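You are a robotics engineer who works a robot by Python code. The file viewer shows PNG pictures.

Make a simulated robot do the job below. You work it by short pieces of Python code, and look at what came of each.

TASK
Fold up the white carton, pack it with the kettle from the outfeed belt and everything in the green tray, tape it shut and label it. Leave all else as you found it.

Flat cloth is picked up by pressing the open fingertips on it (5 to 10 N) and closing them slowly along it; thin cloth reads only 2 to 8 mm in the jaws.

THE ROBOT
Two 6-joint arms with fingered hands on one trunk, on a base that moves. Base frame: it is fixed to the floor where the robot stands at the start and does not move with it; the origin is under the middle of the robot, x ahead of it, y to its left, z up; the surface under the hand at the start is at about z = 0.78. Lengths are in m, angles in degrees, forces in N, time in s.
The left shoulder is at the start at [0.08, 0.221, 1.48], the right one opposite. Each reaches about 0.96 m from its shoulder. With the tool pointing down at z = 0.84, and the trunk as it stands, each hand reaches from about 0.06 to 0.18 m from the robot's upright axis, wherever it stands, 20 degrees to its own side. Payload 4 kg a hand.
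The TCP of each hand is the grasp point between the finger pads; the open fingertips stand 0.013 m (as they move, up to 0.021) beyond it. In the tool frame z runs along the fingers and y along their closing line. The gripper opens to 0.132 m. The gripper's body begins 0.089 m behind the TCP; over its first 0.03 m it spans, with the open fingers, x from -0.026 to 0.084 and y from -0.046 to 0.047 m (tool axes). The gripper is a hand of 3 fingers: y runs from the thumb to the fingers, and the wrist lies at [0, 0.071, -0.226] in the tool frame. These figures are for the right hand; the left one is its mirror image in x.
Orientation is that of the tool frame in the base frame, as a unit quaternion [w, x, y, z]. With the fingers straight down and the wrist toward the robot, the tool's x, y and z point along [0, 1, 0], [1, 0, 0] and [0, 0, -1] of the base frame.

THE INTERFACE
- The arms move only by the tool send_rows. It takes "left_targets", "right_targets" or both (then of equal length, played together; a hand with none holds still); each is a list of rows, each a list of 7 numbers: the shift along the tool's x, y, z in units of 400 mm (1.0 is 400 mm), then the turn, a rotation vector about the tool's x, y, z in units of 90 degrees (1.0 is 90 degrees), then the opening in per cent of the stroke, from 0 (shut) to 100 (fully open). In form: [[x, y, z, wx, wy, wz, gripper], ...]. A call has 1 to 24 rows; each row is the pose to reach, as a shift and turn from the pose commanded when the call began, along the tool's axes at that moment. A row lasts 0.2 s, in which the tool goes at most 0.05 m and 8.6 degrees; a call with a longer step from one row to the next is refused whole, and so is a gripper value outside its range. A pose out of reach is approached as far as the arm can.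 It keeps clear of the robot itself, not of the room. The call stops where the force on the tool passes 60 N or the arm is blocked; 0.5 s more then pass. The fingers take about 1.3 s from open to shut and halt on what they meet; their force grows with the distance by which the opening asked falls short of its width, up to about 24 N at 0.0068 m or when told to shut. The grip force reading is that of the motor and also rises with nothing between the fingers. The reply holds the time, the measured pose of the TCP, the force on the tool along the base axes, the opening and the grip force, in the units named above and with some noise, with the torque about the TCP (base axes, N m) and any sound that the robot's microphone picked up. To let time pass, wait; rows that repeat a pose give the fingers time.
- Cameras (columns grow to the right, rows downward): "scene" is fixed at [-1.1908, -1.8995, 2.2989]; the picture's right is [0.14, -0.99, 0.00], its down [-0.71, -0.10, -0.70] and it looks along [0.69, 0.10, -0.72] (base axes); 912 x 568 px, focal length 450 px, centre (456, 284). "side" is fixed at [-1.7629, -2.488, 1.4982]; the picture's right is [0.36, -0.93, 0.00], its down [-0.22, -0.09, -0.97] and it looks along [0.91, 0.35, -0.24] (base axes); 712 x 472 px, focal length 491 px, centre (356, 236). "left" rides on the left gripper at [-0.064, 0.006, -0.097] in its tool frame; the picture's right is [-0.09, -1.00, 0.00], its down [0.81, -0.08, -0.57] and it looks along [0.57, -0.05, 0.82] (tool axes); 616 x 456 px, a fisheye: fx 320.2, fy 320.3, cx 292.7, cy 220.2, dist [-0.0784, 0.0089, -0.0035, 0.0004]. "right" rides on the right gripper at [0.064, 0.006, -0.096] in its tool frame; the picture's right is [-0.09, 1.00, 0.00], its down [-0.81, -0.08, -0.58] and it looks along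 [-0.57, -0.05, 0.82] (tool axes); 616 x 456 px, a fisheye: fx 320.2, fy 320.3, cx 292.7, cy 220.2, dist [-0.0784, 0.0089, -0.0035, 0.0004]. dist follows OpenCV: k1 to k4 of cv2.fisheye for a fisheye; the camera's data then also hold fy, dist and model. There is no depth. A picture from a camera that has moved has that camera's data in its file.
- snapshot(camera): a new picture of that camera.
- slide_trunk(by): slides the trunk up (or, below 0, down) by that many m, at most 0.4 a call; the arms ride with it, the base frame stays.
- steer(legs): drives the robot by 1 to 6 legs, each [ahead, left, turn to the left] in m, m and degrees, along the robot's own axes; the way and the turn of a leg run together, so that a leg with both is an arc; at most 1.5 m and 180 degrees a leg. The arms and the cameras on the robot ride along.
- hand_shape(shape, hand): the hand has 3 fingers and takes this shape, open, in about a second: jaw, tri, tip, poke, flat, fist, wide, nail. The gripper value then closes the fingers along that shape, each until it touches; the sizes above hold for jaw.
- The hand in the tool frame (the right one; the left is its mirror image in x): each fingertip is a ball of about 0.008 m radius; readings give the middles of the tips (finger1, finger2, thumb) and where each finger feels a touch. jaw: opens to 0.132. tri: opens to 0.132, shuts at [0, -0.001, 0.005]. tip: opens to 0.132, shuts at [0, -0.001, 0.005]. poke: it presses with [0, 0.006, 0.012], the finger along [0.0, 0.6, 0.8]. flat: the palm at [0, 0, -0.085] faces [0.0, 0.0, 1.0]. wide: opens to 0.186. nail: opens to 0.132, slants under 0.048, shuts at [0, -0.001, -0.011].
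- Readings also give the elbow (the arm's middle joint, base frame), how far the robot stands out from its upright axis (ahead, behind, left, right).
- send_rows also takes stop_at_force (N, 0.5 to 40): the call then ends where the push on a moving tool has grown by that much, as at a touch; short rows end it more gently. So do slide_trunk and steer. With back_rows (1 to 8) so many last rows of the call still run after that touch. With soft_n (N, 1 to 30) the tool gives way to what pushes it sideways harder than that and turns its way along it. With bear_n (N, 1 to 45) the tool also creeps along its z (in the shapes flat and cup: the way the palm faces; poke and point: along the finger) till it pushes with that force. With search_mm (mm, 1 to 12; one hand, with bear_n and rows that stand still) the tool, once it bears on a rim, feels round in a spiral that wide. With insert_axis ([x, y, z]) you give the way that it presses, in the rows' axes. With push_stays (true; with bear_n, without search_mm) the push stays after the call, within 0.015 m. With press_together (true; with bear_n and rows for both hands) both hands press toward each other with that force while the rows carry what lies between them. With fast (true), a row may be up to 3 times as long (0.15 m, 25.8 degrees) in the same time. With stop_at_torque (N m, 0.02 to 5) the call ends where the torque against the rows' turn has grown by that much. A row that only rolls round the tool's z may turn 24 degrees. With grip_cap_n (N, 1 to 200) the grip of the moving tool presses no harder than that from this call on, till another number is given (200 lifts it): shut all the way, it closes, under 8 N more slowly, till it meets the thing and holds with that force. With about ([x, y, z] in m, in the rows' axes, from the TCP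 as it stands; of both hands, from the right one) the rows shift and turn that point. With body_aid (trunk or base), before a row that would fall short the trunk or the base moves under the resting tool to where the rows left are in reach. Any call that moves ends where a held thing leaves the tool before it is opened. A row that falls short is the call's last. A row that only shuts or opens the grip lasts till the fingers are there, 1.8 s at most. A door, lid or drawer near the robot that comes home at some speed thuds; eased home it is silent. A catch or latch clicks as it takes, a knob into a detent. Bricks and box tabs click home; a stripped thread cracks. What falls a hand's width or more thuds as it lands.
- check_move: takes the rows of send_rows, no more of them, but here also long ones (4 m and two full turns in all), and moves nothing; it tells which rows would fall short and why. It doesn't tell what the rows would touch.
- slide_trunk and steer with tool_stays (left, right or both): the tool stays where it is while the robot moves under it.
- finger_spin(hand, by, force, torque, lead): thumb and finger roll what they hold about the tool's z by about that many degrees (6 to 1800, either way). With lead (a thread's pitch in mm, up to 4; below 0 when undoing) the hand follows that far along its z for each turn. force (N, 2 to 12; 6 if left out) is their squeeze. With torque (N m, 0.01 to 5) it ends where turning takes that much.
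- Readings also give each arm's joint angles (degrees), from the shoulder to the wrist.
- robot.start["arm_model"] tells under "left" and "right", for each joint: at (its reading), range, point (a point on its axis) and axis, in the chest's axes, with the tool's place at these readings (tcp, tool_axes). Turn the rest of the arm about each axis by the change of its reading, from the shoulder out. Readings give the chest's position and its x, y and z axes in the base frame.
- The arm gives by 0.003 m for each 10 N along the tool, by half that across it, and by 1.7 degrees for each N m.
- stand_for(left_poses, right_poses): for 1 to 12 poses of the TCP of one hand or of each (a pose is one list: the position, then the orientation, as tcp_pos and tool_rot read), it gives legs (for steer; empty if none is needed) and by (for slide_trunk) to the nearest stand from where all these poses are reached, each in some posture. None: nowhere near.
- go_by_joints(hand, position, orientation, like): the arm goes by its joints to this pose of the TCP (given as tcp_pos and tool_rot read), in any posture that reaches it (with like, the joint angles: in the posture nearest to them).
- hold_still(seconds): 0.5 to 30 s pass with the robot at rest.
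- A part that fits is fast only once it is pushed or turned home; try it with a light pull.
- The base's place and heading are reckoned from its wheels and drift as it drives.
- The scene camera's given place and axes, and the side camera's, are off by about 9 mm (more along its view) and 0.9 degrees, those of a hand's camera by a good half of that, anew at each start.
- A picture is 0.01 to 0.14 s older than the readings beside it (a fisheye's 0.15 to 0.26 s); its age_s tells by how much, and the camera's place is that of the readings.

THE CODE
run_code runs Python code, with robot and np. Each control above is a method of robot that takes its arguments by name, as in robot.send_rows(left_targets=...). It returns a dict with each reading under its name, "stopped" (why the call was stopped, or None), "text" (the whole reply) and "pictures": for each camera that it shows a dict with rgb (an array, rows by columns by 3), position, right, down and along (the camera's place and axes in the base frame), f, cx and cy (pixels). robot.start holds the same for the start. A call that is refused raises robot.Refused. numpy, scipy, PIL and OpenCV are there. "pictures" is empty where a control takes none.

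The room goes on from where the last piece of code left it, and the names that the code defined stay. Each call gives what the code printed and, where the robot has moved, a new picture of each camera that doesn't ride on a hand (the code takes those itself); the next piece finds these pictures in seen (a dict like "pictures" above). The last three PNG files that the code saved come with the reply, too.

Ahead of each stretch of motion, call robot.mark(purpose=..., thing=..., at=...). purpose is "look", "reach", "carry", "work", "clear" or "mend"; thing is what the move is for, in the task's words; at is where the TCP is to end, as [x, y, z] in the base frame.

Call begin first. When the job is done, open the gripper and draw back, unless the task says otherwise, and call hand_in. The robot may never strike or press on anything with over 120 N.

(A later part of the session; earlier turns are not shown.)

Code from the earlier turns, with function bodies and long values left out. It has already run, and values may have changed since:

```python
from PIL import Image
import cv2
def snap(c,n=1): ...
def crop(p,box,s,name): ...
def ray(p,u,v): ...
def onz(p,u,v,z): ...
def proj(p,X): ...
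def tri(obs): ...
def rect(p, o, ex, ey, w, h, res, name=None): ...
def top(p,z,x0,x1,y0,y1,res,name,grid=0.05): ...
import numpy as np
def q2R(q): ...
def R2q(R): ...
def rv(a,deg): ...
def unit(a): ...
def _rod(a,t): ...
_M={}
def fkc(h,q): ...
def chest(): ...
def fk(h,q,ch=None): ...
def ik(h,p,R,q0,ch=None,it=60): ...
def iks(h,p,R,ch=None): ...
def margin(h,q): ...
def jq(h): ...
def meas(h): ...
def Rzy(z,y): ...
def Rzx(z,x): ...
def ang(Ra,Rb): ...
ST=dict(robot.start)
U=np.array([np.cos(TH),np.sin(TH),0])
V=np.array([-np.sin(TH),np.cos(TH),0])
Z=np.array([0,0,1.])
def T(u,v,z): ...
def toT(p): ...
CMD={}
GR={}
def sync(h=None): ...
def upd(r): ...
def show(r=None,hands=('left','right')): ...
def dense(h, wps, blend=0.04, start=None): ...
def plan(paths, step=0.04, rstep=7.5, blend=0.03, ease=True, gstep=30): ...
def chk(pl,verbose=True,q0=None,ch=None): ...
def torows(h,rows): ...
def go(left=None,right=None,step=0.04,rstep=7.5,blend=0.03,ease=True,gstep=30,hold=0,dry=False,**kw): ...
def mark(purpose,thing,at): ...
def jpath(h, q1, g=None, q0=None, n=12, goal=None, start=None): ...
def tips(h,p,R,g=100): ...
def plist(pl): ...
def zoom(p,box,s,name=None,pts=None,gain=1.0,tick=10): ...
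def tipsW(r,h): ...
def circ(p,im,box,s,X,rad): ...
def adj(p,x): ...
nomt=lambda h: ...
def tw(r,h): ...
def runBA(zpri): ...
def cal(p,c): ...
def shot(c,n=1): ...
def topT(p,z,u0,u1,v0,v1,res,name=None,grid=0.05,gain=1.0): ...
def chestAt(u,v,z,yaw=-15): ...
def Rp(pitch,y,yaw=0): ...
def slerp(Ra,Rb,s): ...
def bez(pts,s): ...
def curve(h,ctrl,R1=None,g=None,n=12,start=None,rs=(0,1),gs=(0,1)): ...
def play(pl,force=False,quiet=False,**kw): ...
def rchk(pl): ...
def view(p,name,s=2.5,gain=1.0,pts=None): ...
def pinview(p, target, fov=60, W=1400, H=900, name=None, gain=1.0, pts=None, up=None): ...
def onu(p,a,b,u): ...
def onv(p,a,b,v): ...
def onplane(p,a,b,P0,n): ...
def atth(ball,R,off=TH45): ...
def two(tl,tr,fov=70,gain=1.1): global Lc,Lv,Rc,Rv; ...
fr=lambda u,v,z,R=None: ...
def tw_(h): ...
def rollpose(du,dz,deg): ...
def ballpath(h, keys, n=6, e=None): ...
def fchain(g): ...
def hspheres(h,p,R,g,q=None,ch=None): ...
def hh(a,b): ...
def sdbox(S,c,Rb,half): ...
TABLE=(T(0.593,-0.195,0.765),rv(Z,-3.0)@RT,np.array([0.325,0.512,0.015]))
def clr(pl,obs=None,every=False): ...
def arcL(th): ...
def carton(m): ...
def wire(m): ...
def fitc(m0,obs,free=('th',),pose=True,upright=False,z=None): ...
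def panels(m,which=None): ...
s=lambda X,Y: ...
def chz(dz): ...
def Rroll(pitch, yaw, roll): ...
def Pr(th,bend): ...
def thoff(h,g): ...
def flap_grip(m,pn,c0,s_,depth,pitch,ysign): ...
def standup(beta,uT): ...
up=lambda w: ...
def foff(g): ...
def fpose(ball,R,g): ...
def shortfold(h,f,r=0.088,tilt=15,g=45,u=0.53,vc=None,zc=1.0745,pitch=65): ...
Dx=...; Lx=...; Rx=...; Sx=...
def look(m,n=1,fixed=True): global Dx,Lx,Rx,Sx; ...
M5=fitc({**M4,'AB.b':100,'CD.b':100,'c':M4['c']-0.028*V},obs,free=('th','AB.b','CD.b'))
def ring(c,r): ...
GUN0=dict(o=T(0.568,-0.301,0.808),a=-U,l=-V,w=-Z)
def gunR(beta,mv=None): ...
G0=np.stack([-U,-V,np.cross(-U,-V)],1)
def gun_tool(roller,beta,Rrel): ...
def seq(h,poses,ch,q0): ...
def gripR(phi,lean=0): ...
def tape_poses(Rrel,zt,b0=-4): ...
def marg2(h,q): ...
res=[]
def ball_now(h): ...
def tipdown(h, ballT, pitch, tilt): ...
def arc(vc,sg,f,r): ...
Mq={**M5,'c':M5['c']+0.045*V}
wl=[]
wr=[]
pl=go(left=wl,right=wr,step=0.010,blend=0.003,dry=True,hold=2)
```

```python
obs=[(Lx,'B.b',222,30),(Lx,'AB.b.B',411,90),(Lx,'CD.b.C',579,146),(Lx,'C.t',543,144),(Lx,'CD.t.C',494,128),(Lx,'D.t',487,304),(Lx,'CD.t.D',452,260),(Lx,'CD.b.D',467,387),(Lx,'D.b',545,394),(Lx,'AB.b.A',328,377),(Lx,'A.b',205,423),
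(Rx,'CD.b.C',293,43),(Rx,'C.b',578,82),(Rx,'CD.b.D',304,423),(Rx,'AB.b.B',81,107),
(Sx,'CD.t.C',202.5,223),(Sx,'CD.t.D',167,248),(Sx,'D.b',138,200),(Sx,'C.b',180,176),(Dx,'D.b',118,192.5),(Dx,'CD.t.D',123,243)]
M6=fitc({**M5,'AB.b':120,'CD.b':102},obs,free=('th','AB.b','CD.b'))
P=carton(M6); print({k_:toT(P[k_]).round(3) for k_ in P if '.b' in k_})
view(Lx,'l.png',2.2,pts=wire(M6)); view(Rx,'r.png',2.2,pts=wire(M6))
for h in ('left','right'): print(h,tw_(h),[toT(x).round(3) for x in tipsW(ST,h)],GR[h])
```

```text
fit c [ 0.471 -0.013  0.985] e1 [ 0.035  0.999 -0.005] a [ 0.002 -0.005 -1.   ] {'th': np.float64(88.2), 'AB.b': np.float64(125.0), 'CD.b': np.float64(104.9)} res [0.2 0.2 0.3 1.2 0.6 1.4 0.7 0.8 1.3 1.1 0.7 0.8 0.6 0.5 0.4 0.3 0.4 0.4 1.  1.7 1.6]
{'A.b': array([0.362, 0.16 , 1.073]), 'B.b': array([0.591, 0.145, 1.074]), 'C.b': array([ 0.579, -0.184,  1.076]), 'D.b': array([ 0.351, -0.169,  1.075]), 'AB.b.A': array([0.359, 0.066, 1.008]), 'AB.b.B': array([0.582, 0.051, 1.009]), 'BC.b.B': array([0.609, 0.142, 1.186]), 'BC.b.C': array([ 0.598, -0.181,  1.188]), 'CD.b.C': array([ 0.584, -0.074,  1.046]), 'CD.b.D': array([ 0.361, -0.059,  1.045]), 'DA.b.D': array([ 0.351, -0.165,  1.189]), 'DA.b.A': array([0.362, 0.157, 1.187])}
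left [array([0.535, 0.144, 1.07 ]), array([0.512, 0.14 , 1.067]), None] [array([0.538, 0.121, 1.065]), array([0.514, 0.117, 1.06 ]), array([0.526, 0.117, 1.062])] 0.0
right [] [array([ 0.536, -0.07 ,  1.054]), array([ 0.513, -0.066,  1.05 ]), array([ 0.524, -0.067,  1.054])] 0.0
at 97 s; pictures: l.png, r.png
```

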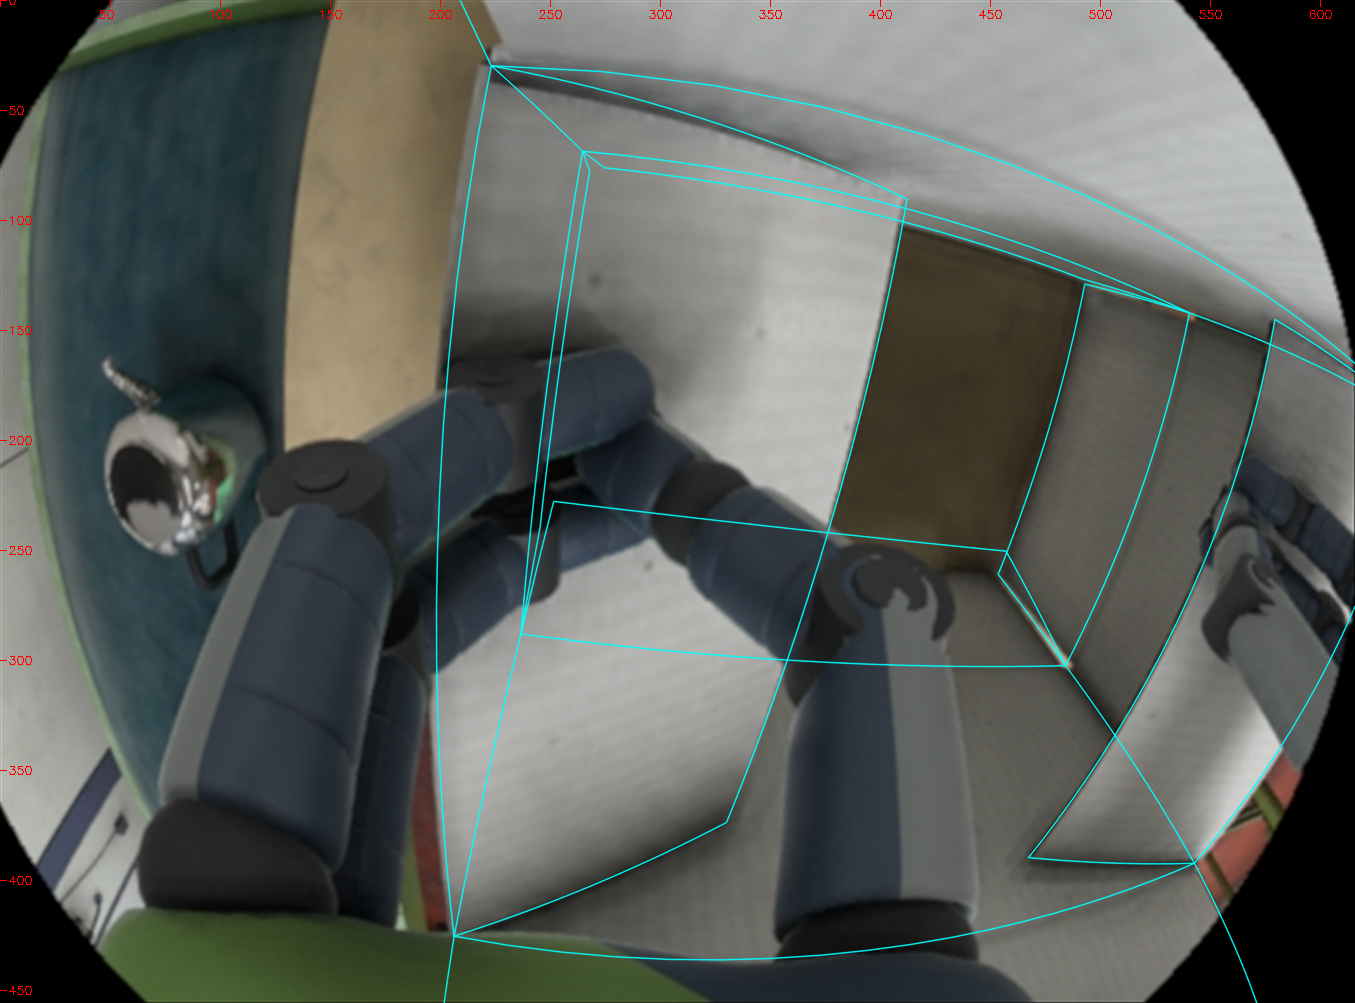

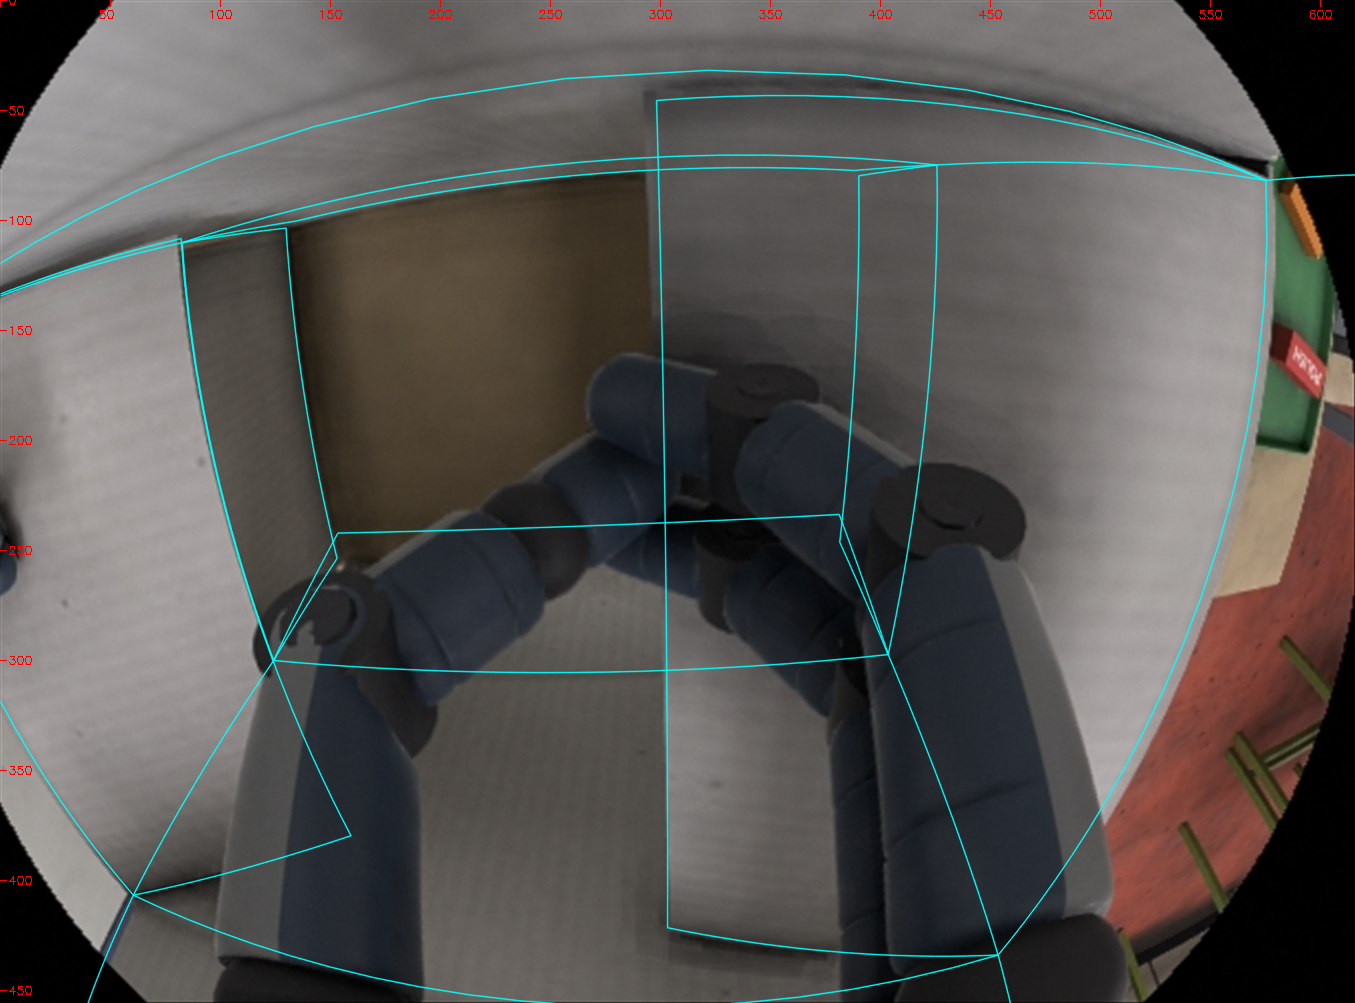

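```python
pL=CMD['left'][0]
wr=[tipdown('right',(0.514,-0.068,1.072),78,2),tipdown('right',(0.514,*arc(-0.180,-1,96,0.072)),78,2),tipdown('right',(0.514,*arc(-0.180,-1,110,0.068)),78,0),tipdown('right',(0.514,*arc(-0.180,-1,123,0.068)),78,0)]
wl=[(pL+0.006*Z-0.003*V,None,0),(None,),(None,),(None,)]
pl=go(left=wl,right=wr,step=0.018,blend=0.004,dry=True,hold=1)
clr(pl,panels(M6,['DA.b','BC.b','CD']))
mark('work','short bottom flaps of the white carton',pl['right'][-1][0])
r=play(pl)
look({**M6,'CD.b':123},fixed=False)
for h in ('left','right'): print(h,tw_(h))
```

```text
chk left 8 rows err 0.0000  margin 27 jump 3 end [ -9.  40.  66.  38. -88. 100.]
 chk right 8 rows err 0.0002  margin 17 jump 2 end [  4.  38.  69.  41. -96.  91.]
 clear: {'hands': (0.09, 'row', 1, 'sph', 8, 8), 'l-BC.b': (0.015, 'row', 0, 'sph', 42), 'l-CD': (0.25, 'row', 7, 'sph', 8), 'l-DA.b': (0.04, 'row', 0, 'sph', 53), 'l-table': (0.259, 'row', 0, 'sph', 13), 'r-BC.b': (0.005, 'row', 6, 'sph', 42), 'r-CD': (0.011, 'row', 7, 'sph', 34), 'r-DA.b': (0.015, 'row', 6, 'sph', 53), 'r-table': (0.256, 'row', 6, 'sph', 26)}
 chk left 8 rows err 0.0000  margin 27 jump 3 end [ -9.  40.  66.  38. -88. 100.]
 chk right 8 rows err 0.0002  margin 17 jump 2 end [  4.  38.  69.  41. -96.  91.]
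t 99.0 stopped: None
  left T [0.526 0.113 1.07 ] F(T) [  1.5 -27.1  16.3] tq [0.28 0.14 0.15] w 0.0 gf 4.9 q [-10.  40.  69.  38. -89. 101.] err [  1.5 -10.2  10.9] 0.7
  right T [ 0.524 -0.104  1.053] F(T) [-1.6 28.3 -7.1] tq [0.36 0.04 0.03] w 0.0 gf 24.1 q [  3.  37.  70.  42. -96.  91.] err [-0.7 12.8  1.3] 1.6
   | left_touch: [-, [0.0134, 0.0148, -0.0052], -]
   | right_touch: [-, -, [-0.0013, -0.0113, 0.0124]]
   | left joints allow a turn about the tool's z of: [60.0, -60.0]
   | right joints allow a turn about the tool's z of: [80.0, -40.0]
   | the right forearm leant on something, up to 14 N
left [None, array([0.512, 0.128, 1.072]), None]
right [None, None, array([ 0.525, -0.092,  1.041])]
at 99 s; pictures: scene, side, hands.png
```

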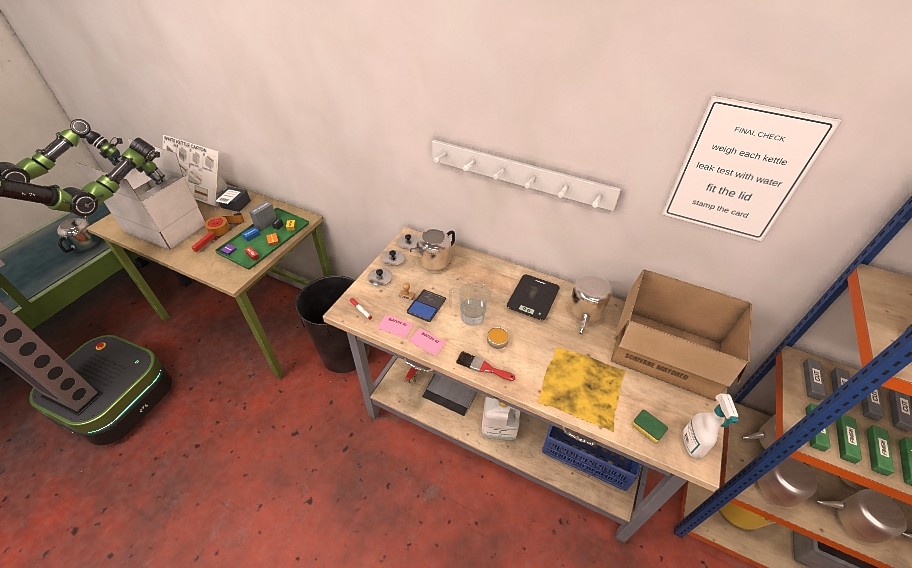

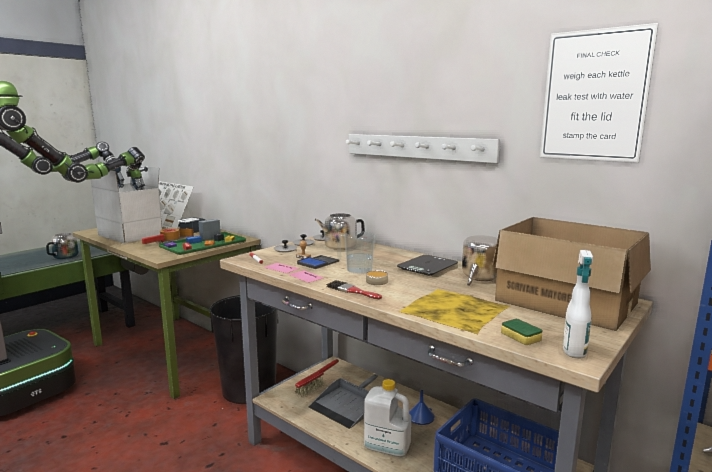

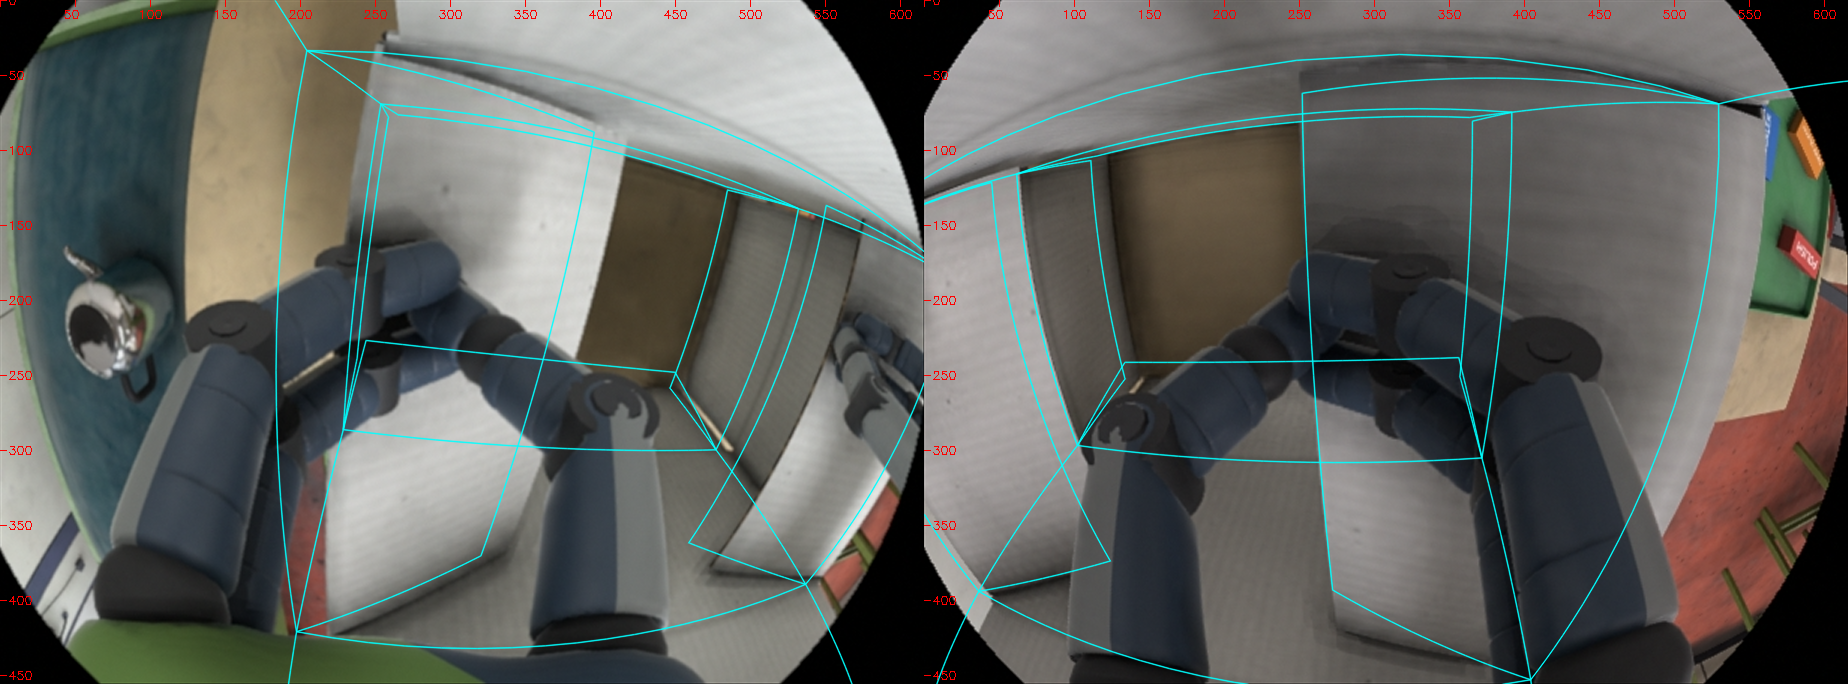

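```python
pL,pR=CMD['left'][0],CMD['right'][0]
wl=[(pL+0.006*Z-0.010*V,None,0),(pL+0.02*Z-0.014*V,None,0),(T(0.53,0.112,1.135),None,0)]
wr=[(pR+0.006*Z+0.020*V,None,0),(pR+0.03*Z+0.028*V,None,0),(T(0.53,-0.09,1.135),None,0)]
mark('clear','short bottom flaps of the white carton',wr[-1][0])
r=go(left=wl,right=wr,step=0.02,blend=0.004)
M7={**M6,'AB.b':100,'CD.b':90,'c':M6['c']-0.012*V}
look(M7)
```

```text
chk left 7 rows err 0.0001  margin 20 jump 3 end [-11.  45.  70.  37. -95. 106.]
 chk right 7 rows err 0.0000  margin 13 jump 2 end [   1.   43.   74.   41. -102.   99.]
t 101.7 stopped: None
  left T [0.53  0.112 1.135] F(T) [ 1.4  0.1 -0.8] tq [ 0.05 -0.02 -0.02] w 0.0 gf 23.3 q [-10.  44.  74.  38. -96. 107.] err [-0.1  0.3 -0.2] 0.2
  right T [ 0.53  -0.092  1.137] F(T) [-0.   0.5  0.9] tq [-0.02 -0.01 -0.03] w 0.0 gf 23.5 q [   1.   42.   77.   42. -104.  100.] err [-0.2 -2.   1.7] 0.3
   | left joints allow a turn about the tool's z of: [40.0, -60.0]
   | right joints allow a turn about the tool's z of: [70.0, -20.0]
   | the right forearm leant on something, up to 15 N
at 105 s; pictures: scene, side, hands.png, a.png
```

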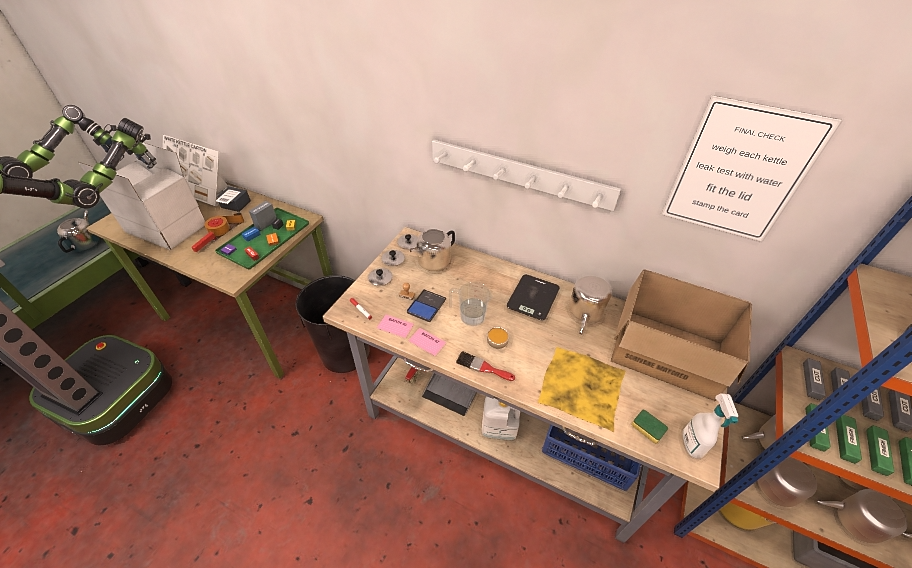

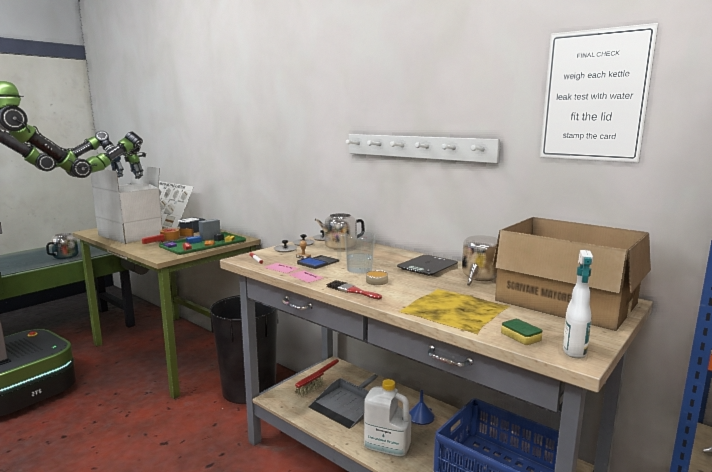

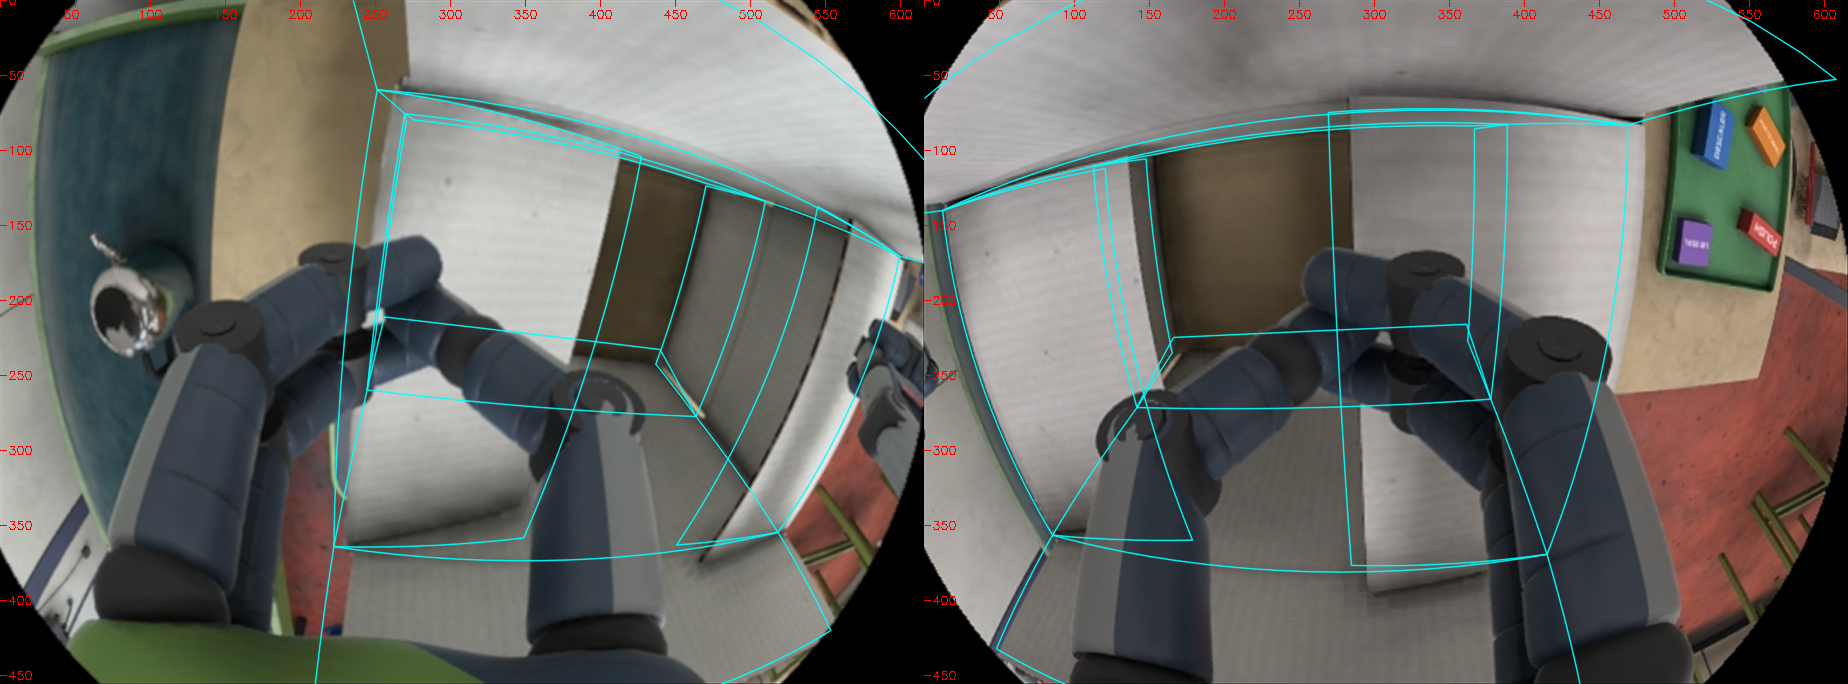

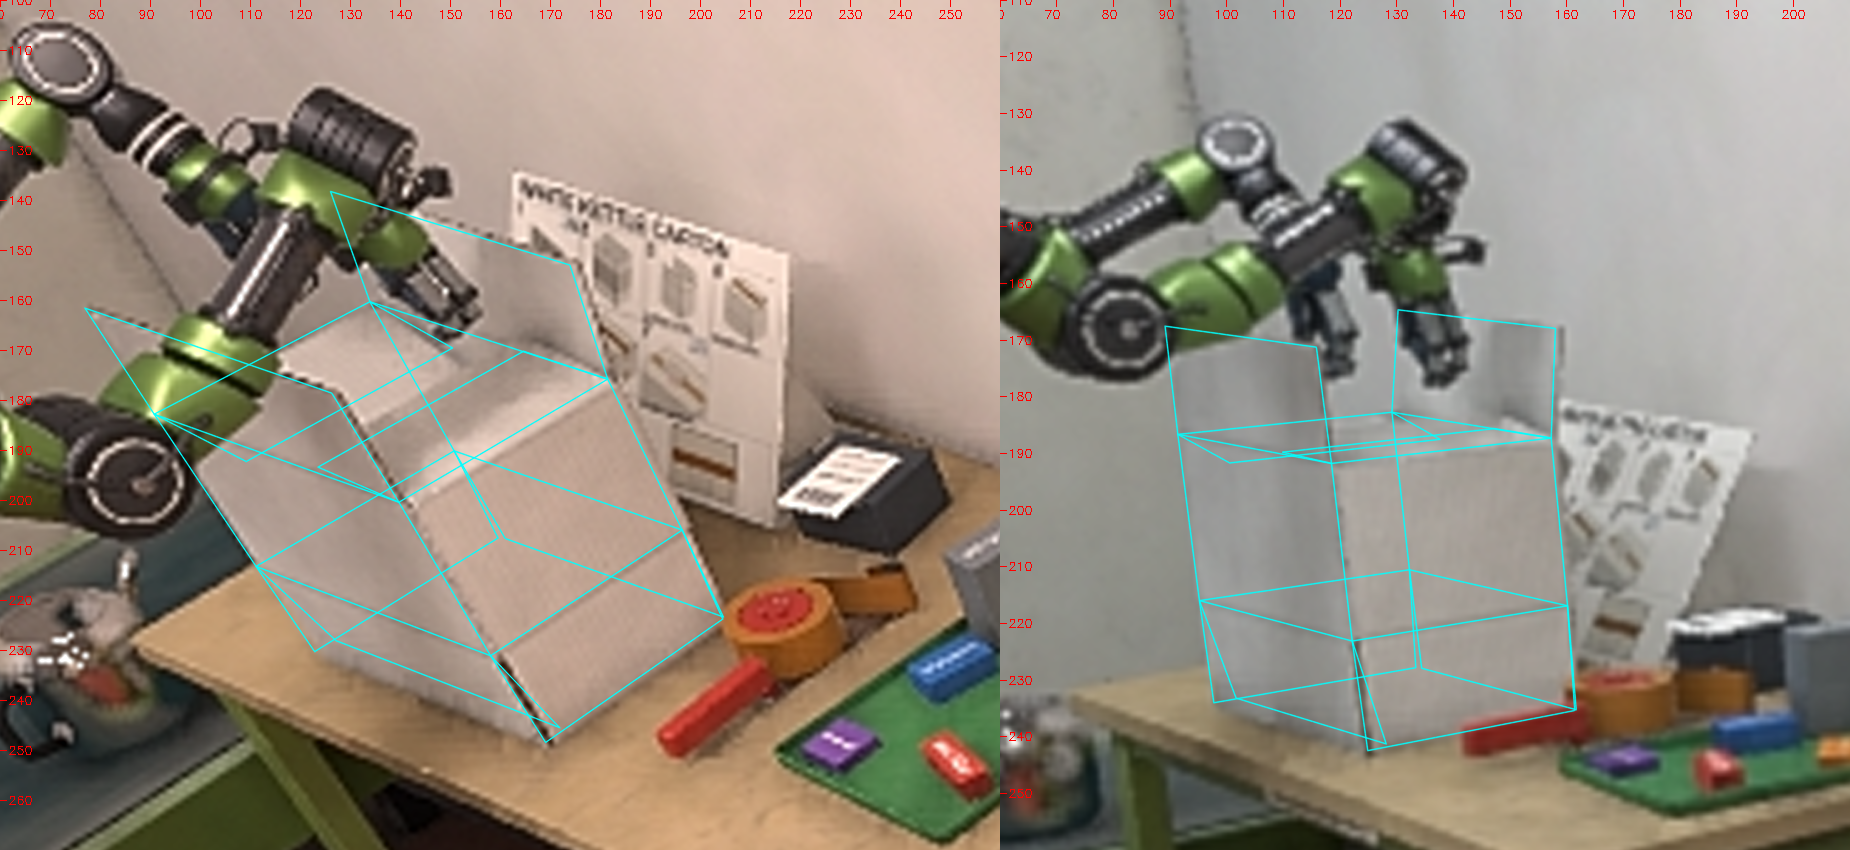

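```python
obs=[(Lx,'B.b',266,57),(Lx,'AB.b.B',414,96),(Lx,'CD.b.C',567,147),(Lx,'D.t',469,278),(Lx,'CD.b.D',468,373),(Lx,'D.b',521,355),(Lx,'A.b',231,363),(Lx,'C.b',602,172),
(Rx,'CD.b.C',283,65),(Rx,'C.b',477,81),(Rx,'CD.b.D',296,395),(Rx,'AB.b.B',134,104),(Rx,'B.b',14,138),(Rx,'A.b',86,355),(Rx,'AB.t.B',153,104),
(Sx,'CD.t.C',204.5,224),(Sx,'CD.t.D',169.5,249),(Sx,'D.b',141,201),(Sx,'C.b',182,176),(Dx,'D.b',119.5,192.5),(Sx,'DA.b.A',78,162),(Sx,'DA.b.D',127,179),(Sx,'BC.b.C',174,153)]
M7=fitc(M7,obs,free=('th','AB.b','CD.b','DA.b','BC.b'))
P=carton(M7); print({k_:toT(P[k_]).round(3) for k_ in P if '.b' in k_})
view(Lx,'l.png',2.2,pts=wire(M7)); view(Rx,'r.png',2.2,pts=wire(M7))
S_=hspheres('right',*CMD['right'],0,jq('right'))
a=zoom(Dx,(0,90,210,260),7,pts=[S_[0][i] for i in range(44,63)]); 
for i in range(44,63):
    q_=(proj(Dx,S_[0][i])-[0,90])*7; d_=(S_[0][i]-Dx['position'])@Dx['along']; cv2.circle(a,(int(q_[0]),int(q_[1])),int(7*Dx['f']*S_[1][i]/d_),(255,255,0),1)
Image.fromarray(a).save('a.png')
```

```text
fit c [ 0.472 -0.032  0.985] e1 [ 0.041  0.999 -0.005] a [-0.002 -0.005 -1.   ] {'th': np.float64(88.7), 'AB.b': np.float64(112.5), 'CD.b': np.float64(79.7), 'DA.b': np.float64(-1.7), 'BC.b': np.float64(-6.9)} res [0.6 0.4 0.3 0.7 1.3 0.7 0.2 0.3 0.9 0.5 0.2 0.5 0.9 0.9 0.7 1.  0.7 0.6 0.6 1.2 0.3 0.1 0.5]
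{'A.b': array([0.365, 0.14 , 1.074]), 'B.b': array([0.594, 0.126, 1.074]), 'C.b': array([ 0.58 , -0.203,  1.075]), 'D.b': array([ 0.352, -0.188,  1.076]), 'AB.b.A': array([0.361, 0.035, 1.031]), 'AB.b.B': array([0.584, 0.021, 1.031]), 'BC.b.B': array([0.607, 0.123, 1.187]), 'BC.b.C': array([ 0.594, -0.2  ,  1.189]), 'CD.b.C': array([ 0.584, -0.09 ,  1.095]), 'CD.b.D': array([ 0.362, -0.077,  1.096]), 'DA.b.D': array([ 0.349, -0.185,  1.19 ]), 'DA.b.A': array([0.362, 0.138, 1.188])}
at 105 s; pictures: l.png, r.png, a.png
```

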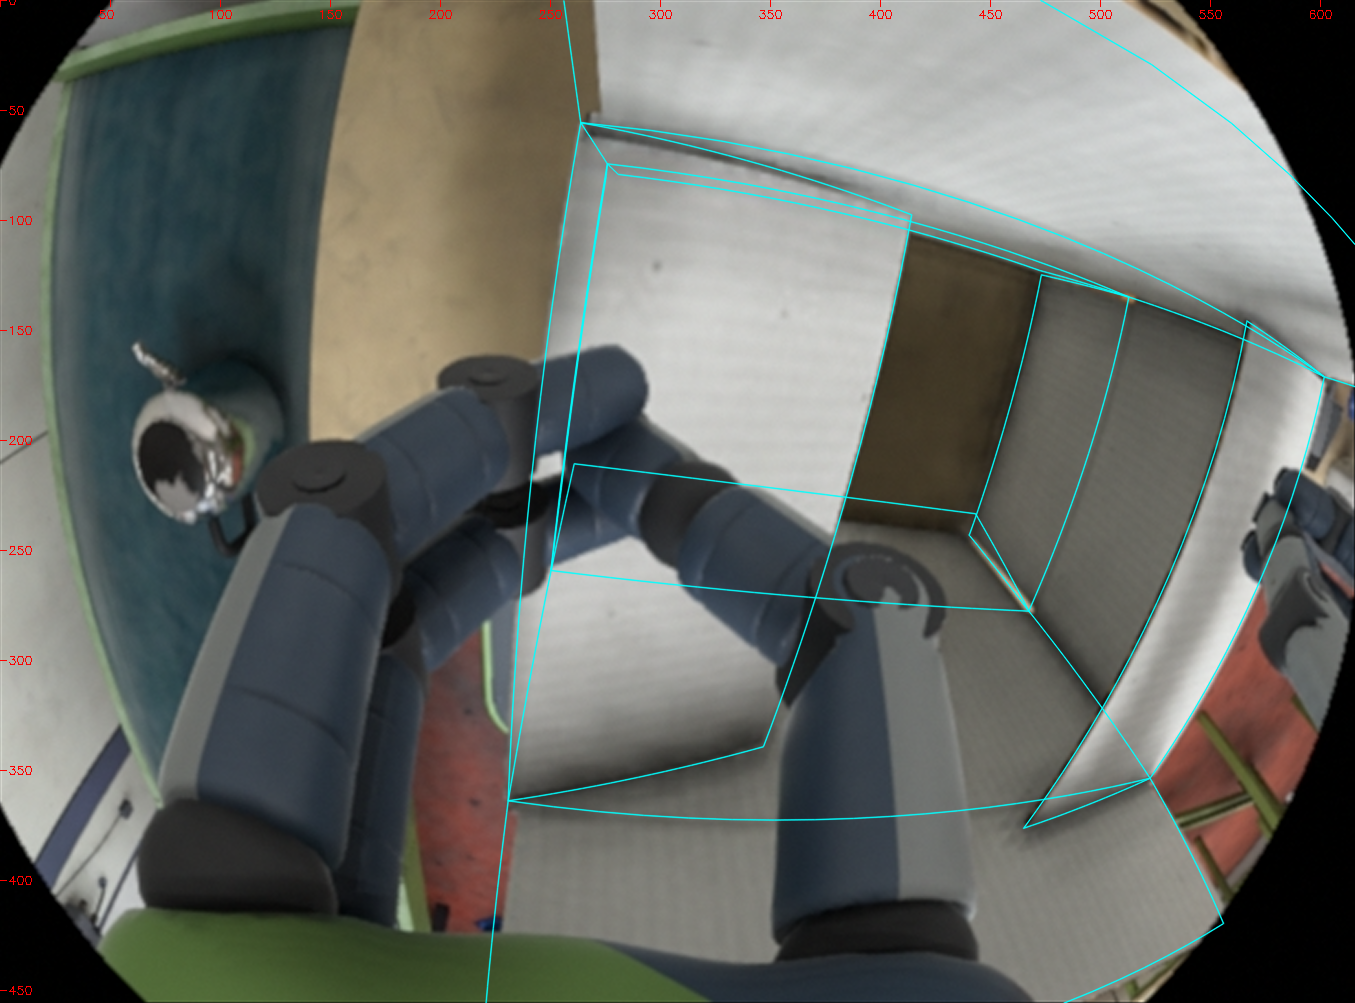

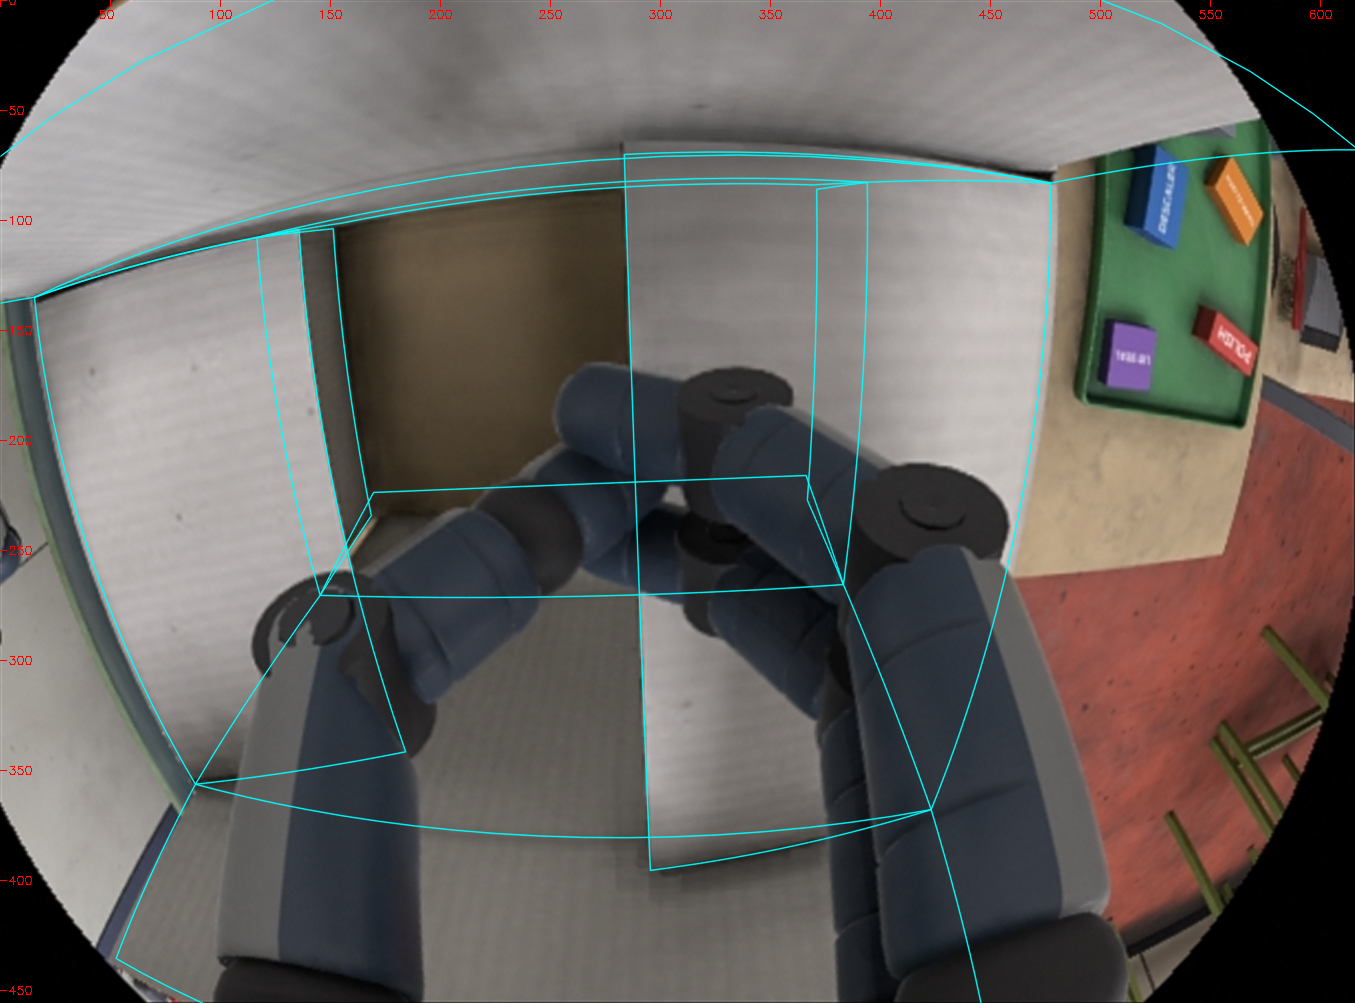

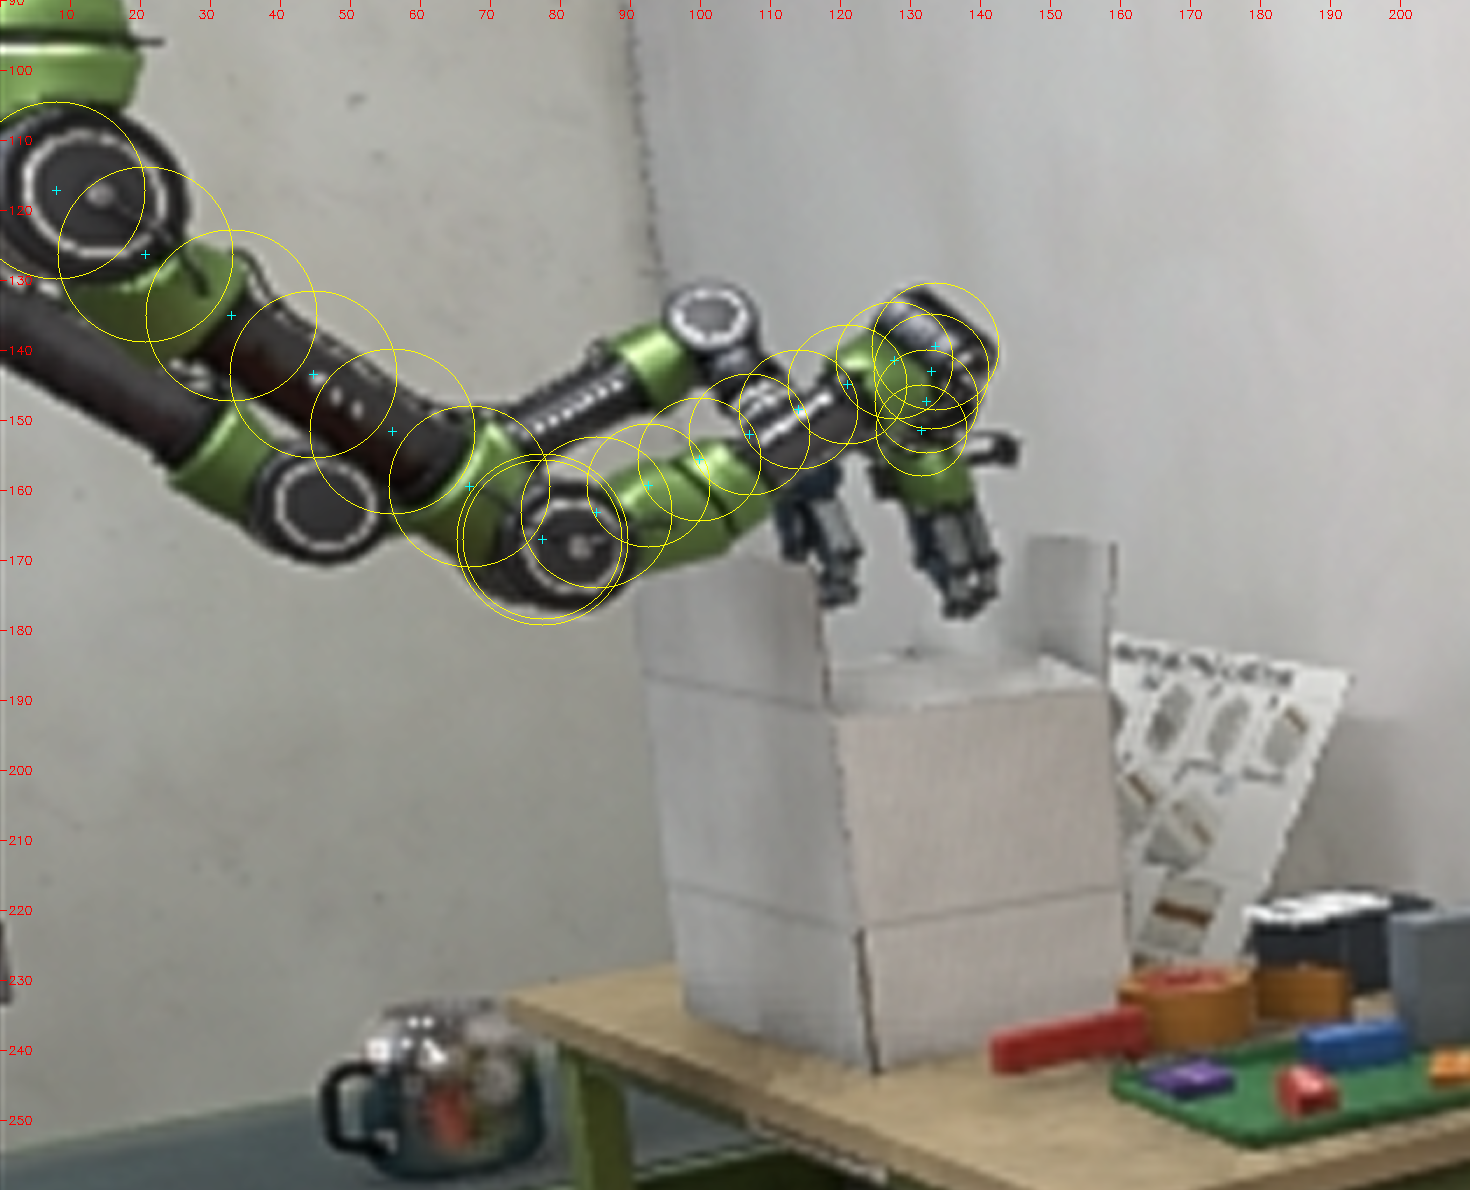

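```python
def hspheres(h,p,R,g,q=None,ch=None):
    c,rad=fchain(g); S=[]
    t=np.linspace(0,3,13); yy=np.interp(t,range(4),c[:,0]); zz=np.interp(t,range(4),c[:,1]); rr=np.interp(t,range(4),rad)
    for x,s in ((0,-1),(0.012,1),(-0.012,1)): S+=[[x,s*a,b,r] for a,b,r in zip(yy,zz,rr)]
    S+=[[0,y,-0.115,0.029] for y in (-0.018,0,0.018)]
    sx=1 if h=='right' else -1
    S+=[[sx*0.066,0.006,-0.103,0.021],[sx*0.04,0.006,-0.115,0.012]]
    S+=[[0,0.071*s,-0.14-0.086*s,0.036+0.012*s] for s in (0.15,0.45,0.75,1)]
    S=np.array(S); P=p+S[:,:3]@R.T; r=S[:,3]
    if q is not None:
        c_,C_=ch or chest(); _,_,pts,ax=fkc(h,q); pts=c_+pts@C_.T; ax=ax@C_.T
        sh,el,fo,wr=pts[1],pts[2],pts[3],pts[4]
        A=[fo+(wr-fo)*s for s in np.linspace(-0.2,0.9,8)]+[sh+(el-sh)*s for s in np.linspace(0,1,7)]+[wr+ax[4]*0.025,wr-ax[4]*0.025]
        P=np.vstack([P,A]); r=np.r_[r,[0.052,0.05,0.048,0.046,0.04,0.04,0.042,0.046],[0.062]*7,[0.042]*2]
    return P,r
def clr(pl,obs=None,every=False,ch=None,q0=None):
    obs=dict(obs or {}); obs.setdefault('table',TABLE)
    chk(pl,False,q0,ch); n=len(next(iter(pl.values()))); best={}
    for i in range(n):
        S={h:(hspheres(h,*pl[h][i],chk.qs[h][i],ch) if h in pl else hspheres(h,*CMD[h],GR[h],jq(h))) for h in ('left','right')}
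        vals={'hands':hh(S['left'],S['right'])}
        for h in pl:
            for k,o in obs.items(): vals[h[0]+'-'+k]=sdbox(S[h],*(o(i) if callable(o) else o))
        if every: print(i,{k:(round(float(v[0]),3),)+tuple(int(x) for x in v[1:]) for k,v in vals.items() if v[0]<0.03})
        for k,v in vals.items():
            if k not in best or v[0]<best[k][0]: best[k]=(round(float(v[0]),3),'row',i,'sph')+tuple(int(x) for x in v[1:])
    print(' clear:',{k:v for k,v in best.items() if v[0]<0.06}); return best
wr=[tipdown('right',(0.516,*arc(-0.199,-1,70,0.066)),78,3)]+[tipdown('right',(0.516,*arc(-0.199,-1,f,0.062)),78,t_) for f,t_ in ((82,2),(95,0),(108,-2),(122,-3))]
pl=go(right=wr,step=0.02,blend=0.004,dry=True)
for dz in (0,0.05,0.1):
    c_,C_=chest(); print(dz); clr(pl,panels(M7,['DA.b','BC.b','CD']),ch=(c_+dz*Z,C_)); print(chk.qs['right'][-1].round(0))
def mrot(m,deg,c):
    return {**m,'c':np.array([*T(c[0],c[1],0)[:2],m['c'][2]]),'R':rv(Z,deg)@m['R']}
def touchpose(h,m,pn,d,R,z,pen,g=0):
    # place hand outside flap pn at offset d along e1, TCP height z, penetrating pen
    e1=m['R'][:,0]; n=np.cross(Z,e1); bx=panels(m,[pn])[pn]; n*=np.sign((bx[0]-m['c'])@n)
    p=m['c']+e1*d; p[2]=z; lo,hi=0.10,0.25
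    ts=np.arange(0.25,0.08,-0.001)
    for t in ts:
        if sdbox(hspheres(h,p+n*t,R,g),*bx)[0]<=0: break
    return (p+n*(t-pen),R,g),t,sdbox(hspheres(h,p+n*t,R,g),*bx)[1]
RL0=Rp(88,V); RL1=rv(U,-38)@Rp(68,V); RR0=Rp(42,-V,8); RR1=rv(U,38)@Rp(68,-V)
rot={'left':[],'right':[]}; MS=[]
for s in np.linspace(0,1,7):
    m=mrot(M7,92.4*s,(0.472+0.011*s,-0.032+0.052*min(1,s*1.3))); MS.append(m)
    a_,t1,i1=touchpose('left',m,'BC.b',0.055,slerp(RL0,RL1,s),1.152,0.012); b_,t2,i2=touchpose('right',m,'DA.b',-0.055,slerp(RR0,RR1,s),1.155,0.012)
    rot['left'].append(a_); rot['right'].append(b_); print(round(s,2),toT(a_[0]),round(t1,3),i1,toT(b_[0]),round(t2,3),i2)
for dz in (0,0.05,0.1):
    c_,C_=chest(); ch=(c_+dz*Z,C_); chk(rot,True,None,ch); print(np.array(chk.qs['left']).round(0)[[0,2,4,6]],np.array(chk.qs['right']).round(0)[[0,2,4,6]])
    clr(rot,{k:(lambda i,k=k:panels(MS[i],[k])[k]) for k in ('DA.b','BC.b')},ch=ch)
```

```text
chk right 8 rows err 0.0002  margin 12 jump 3 end [  5.  38.  70.  38. -98.  90.]
0
 clear: {'r-BC.b': (0.002, 'row', 7, 'sph', 42), 'r-CD': (0.011, 'row', 7, 'sph', 34), 'r-DA.b': (0.001, 'row', 7, 'sph', 51)}
[  5.  38.  70.  38. -98.  90.]
0.05
 clear: {'r-BC.b': (0.002, 'row', 7, 'sph', 42), 'r-CD': (0.011, 'row', 7, 'sph', 34), 'r-DA.b': (0.021, 'row', 7, 'sph', 51)}
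[  5.  37.  64.  38. -92.  85.]
0.1
 clear: {'r-BC.b': (0.002, 'row', 7, 'sph', 42), 'r-CD': (0.011, 'row', 7, 'sph', 34), 'r-DA.b': (0.044, 'row', 7, 'sph', 51)}
[  5.  37.  55.  38. -86.  80.]
0.0 [0.618 0.017 1.152] 0.156 21 [ 0.343 -0.082  1.155] 0.139 13
0.17 [0.598 0.065 1.152] 0.152 8 [ 0.365 -0.102  1.155] 0.136 13
0.33 [0.578 0.108 1.152] 0.158 8 [ 0.396 -0.115  1.155] 0.133 13
0.5 [0.546 0.144 1.152] 0.16 7 [ 0.428 -0.122  1.155] 0.134 0
0.67 [0.507 0.168 1.152] 0.159 7 [ 0.463 -0.122  1.155] 0.136 7
0.83 [0.466 0.172 1.152] 0.155 7 [ 0.501 -0.116  1.155] 0.138 6
1.0 [0.428 0.157 1.152] 0.149 6 [ 0.538 -0.106  1.155] 0.138 6
 chk left 7 rows err 0.0418 at 0 margin 22 jump 46 end [  6.  18. 102.  77. -86. 104.]
 chk right 7 rows err 0.0001  margin 13 jump 57 end [ 14.  36.  73.  80. -90.  92.]
[[-16.  69.  28.  37. -82. 105.]
 [ -6.  54.  52.  51. -89. 102.]
 [  3.  35.  83.  65. -92. 105.]
 [  6.  18. 102.  77. -86. 104.]] [[  5.  -3. 134.  49. -88.  83.]
 [ 14.  10. 120.  63. -94.  89.]
 [ 15.  22.  99.  72. -93.  93.]
 [ 14.  36.  73.  80. -90.  92.]]
 clear: {'l-BC.b': (-0.013, 'row', 0, 'sph', 21), 'r-DA.b': (-0.012, 'row', 4, 'sph', 6)}
 chk left 7 rows err 0.5721 at 3 margin -1 jump 262 end [   6.   28.   91.   77.  -85. -173.]
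 chk right 7 rows err 0.0001  margin 18 jump 52 end [ 14.  35.  67.  80. -89.  85.]
[[ -16.   65.   28.   37.  -79.  103.]
 [  -6.   71.   21.   54.  -75. -173.]
 [   2.   49.   60.   64.  -87. -173.]
 [   6.   28.   91.   77.  -85. -173.]] [[  5.  -7. 129.  50. -82.  76.]
 [ 14.   6. 115.  63. -90.  81.]
 [ 15.  19.  95.  72. -91.  86.]
 [ 14.  35.  67.  80. -89.  85.]]
 clear: {'l-BC.b': (-0.013, 'row', 0, 'sph', 21), 'r-DA.b': (-0.012, 'row', 4, 'sph', 6)}
 chk left 7 rows err 0.0606 at 0 margin 26 jump 46 end [  6.  14.  91.  78. -82.  89.]
 chk right 7 rows err 0.0001  margin 24 jump 52 end [ 14.  35.  59.  80. -87.  77.]
[[-16.  61.  28.  36. -76. 101.]
 [ -6.  53.  38.  52. -79.  90.]
 [  3.  31.  72.  65. -86.  92.]
 [  6.  14.  91.  78. -82.  89.]] [[  5. -10. 123.  51. -76.  69.]
 [ 14.   3. 109.  63. -87.  74.]
 [ 15.  18.  89.  72. -89.  78.]
 [ 14.  35.  59.  80. -87.  77.]]
 clear: {'l-BC.b': (-0.013, 'row', 0, 'sph', 21), 'r-DA.b': (-0.012, 'row', 4, 'sph', 6)}
at 105 s; pictures: none, as the robot has not moved
```

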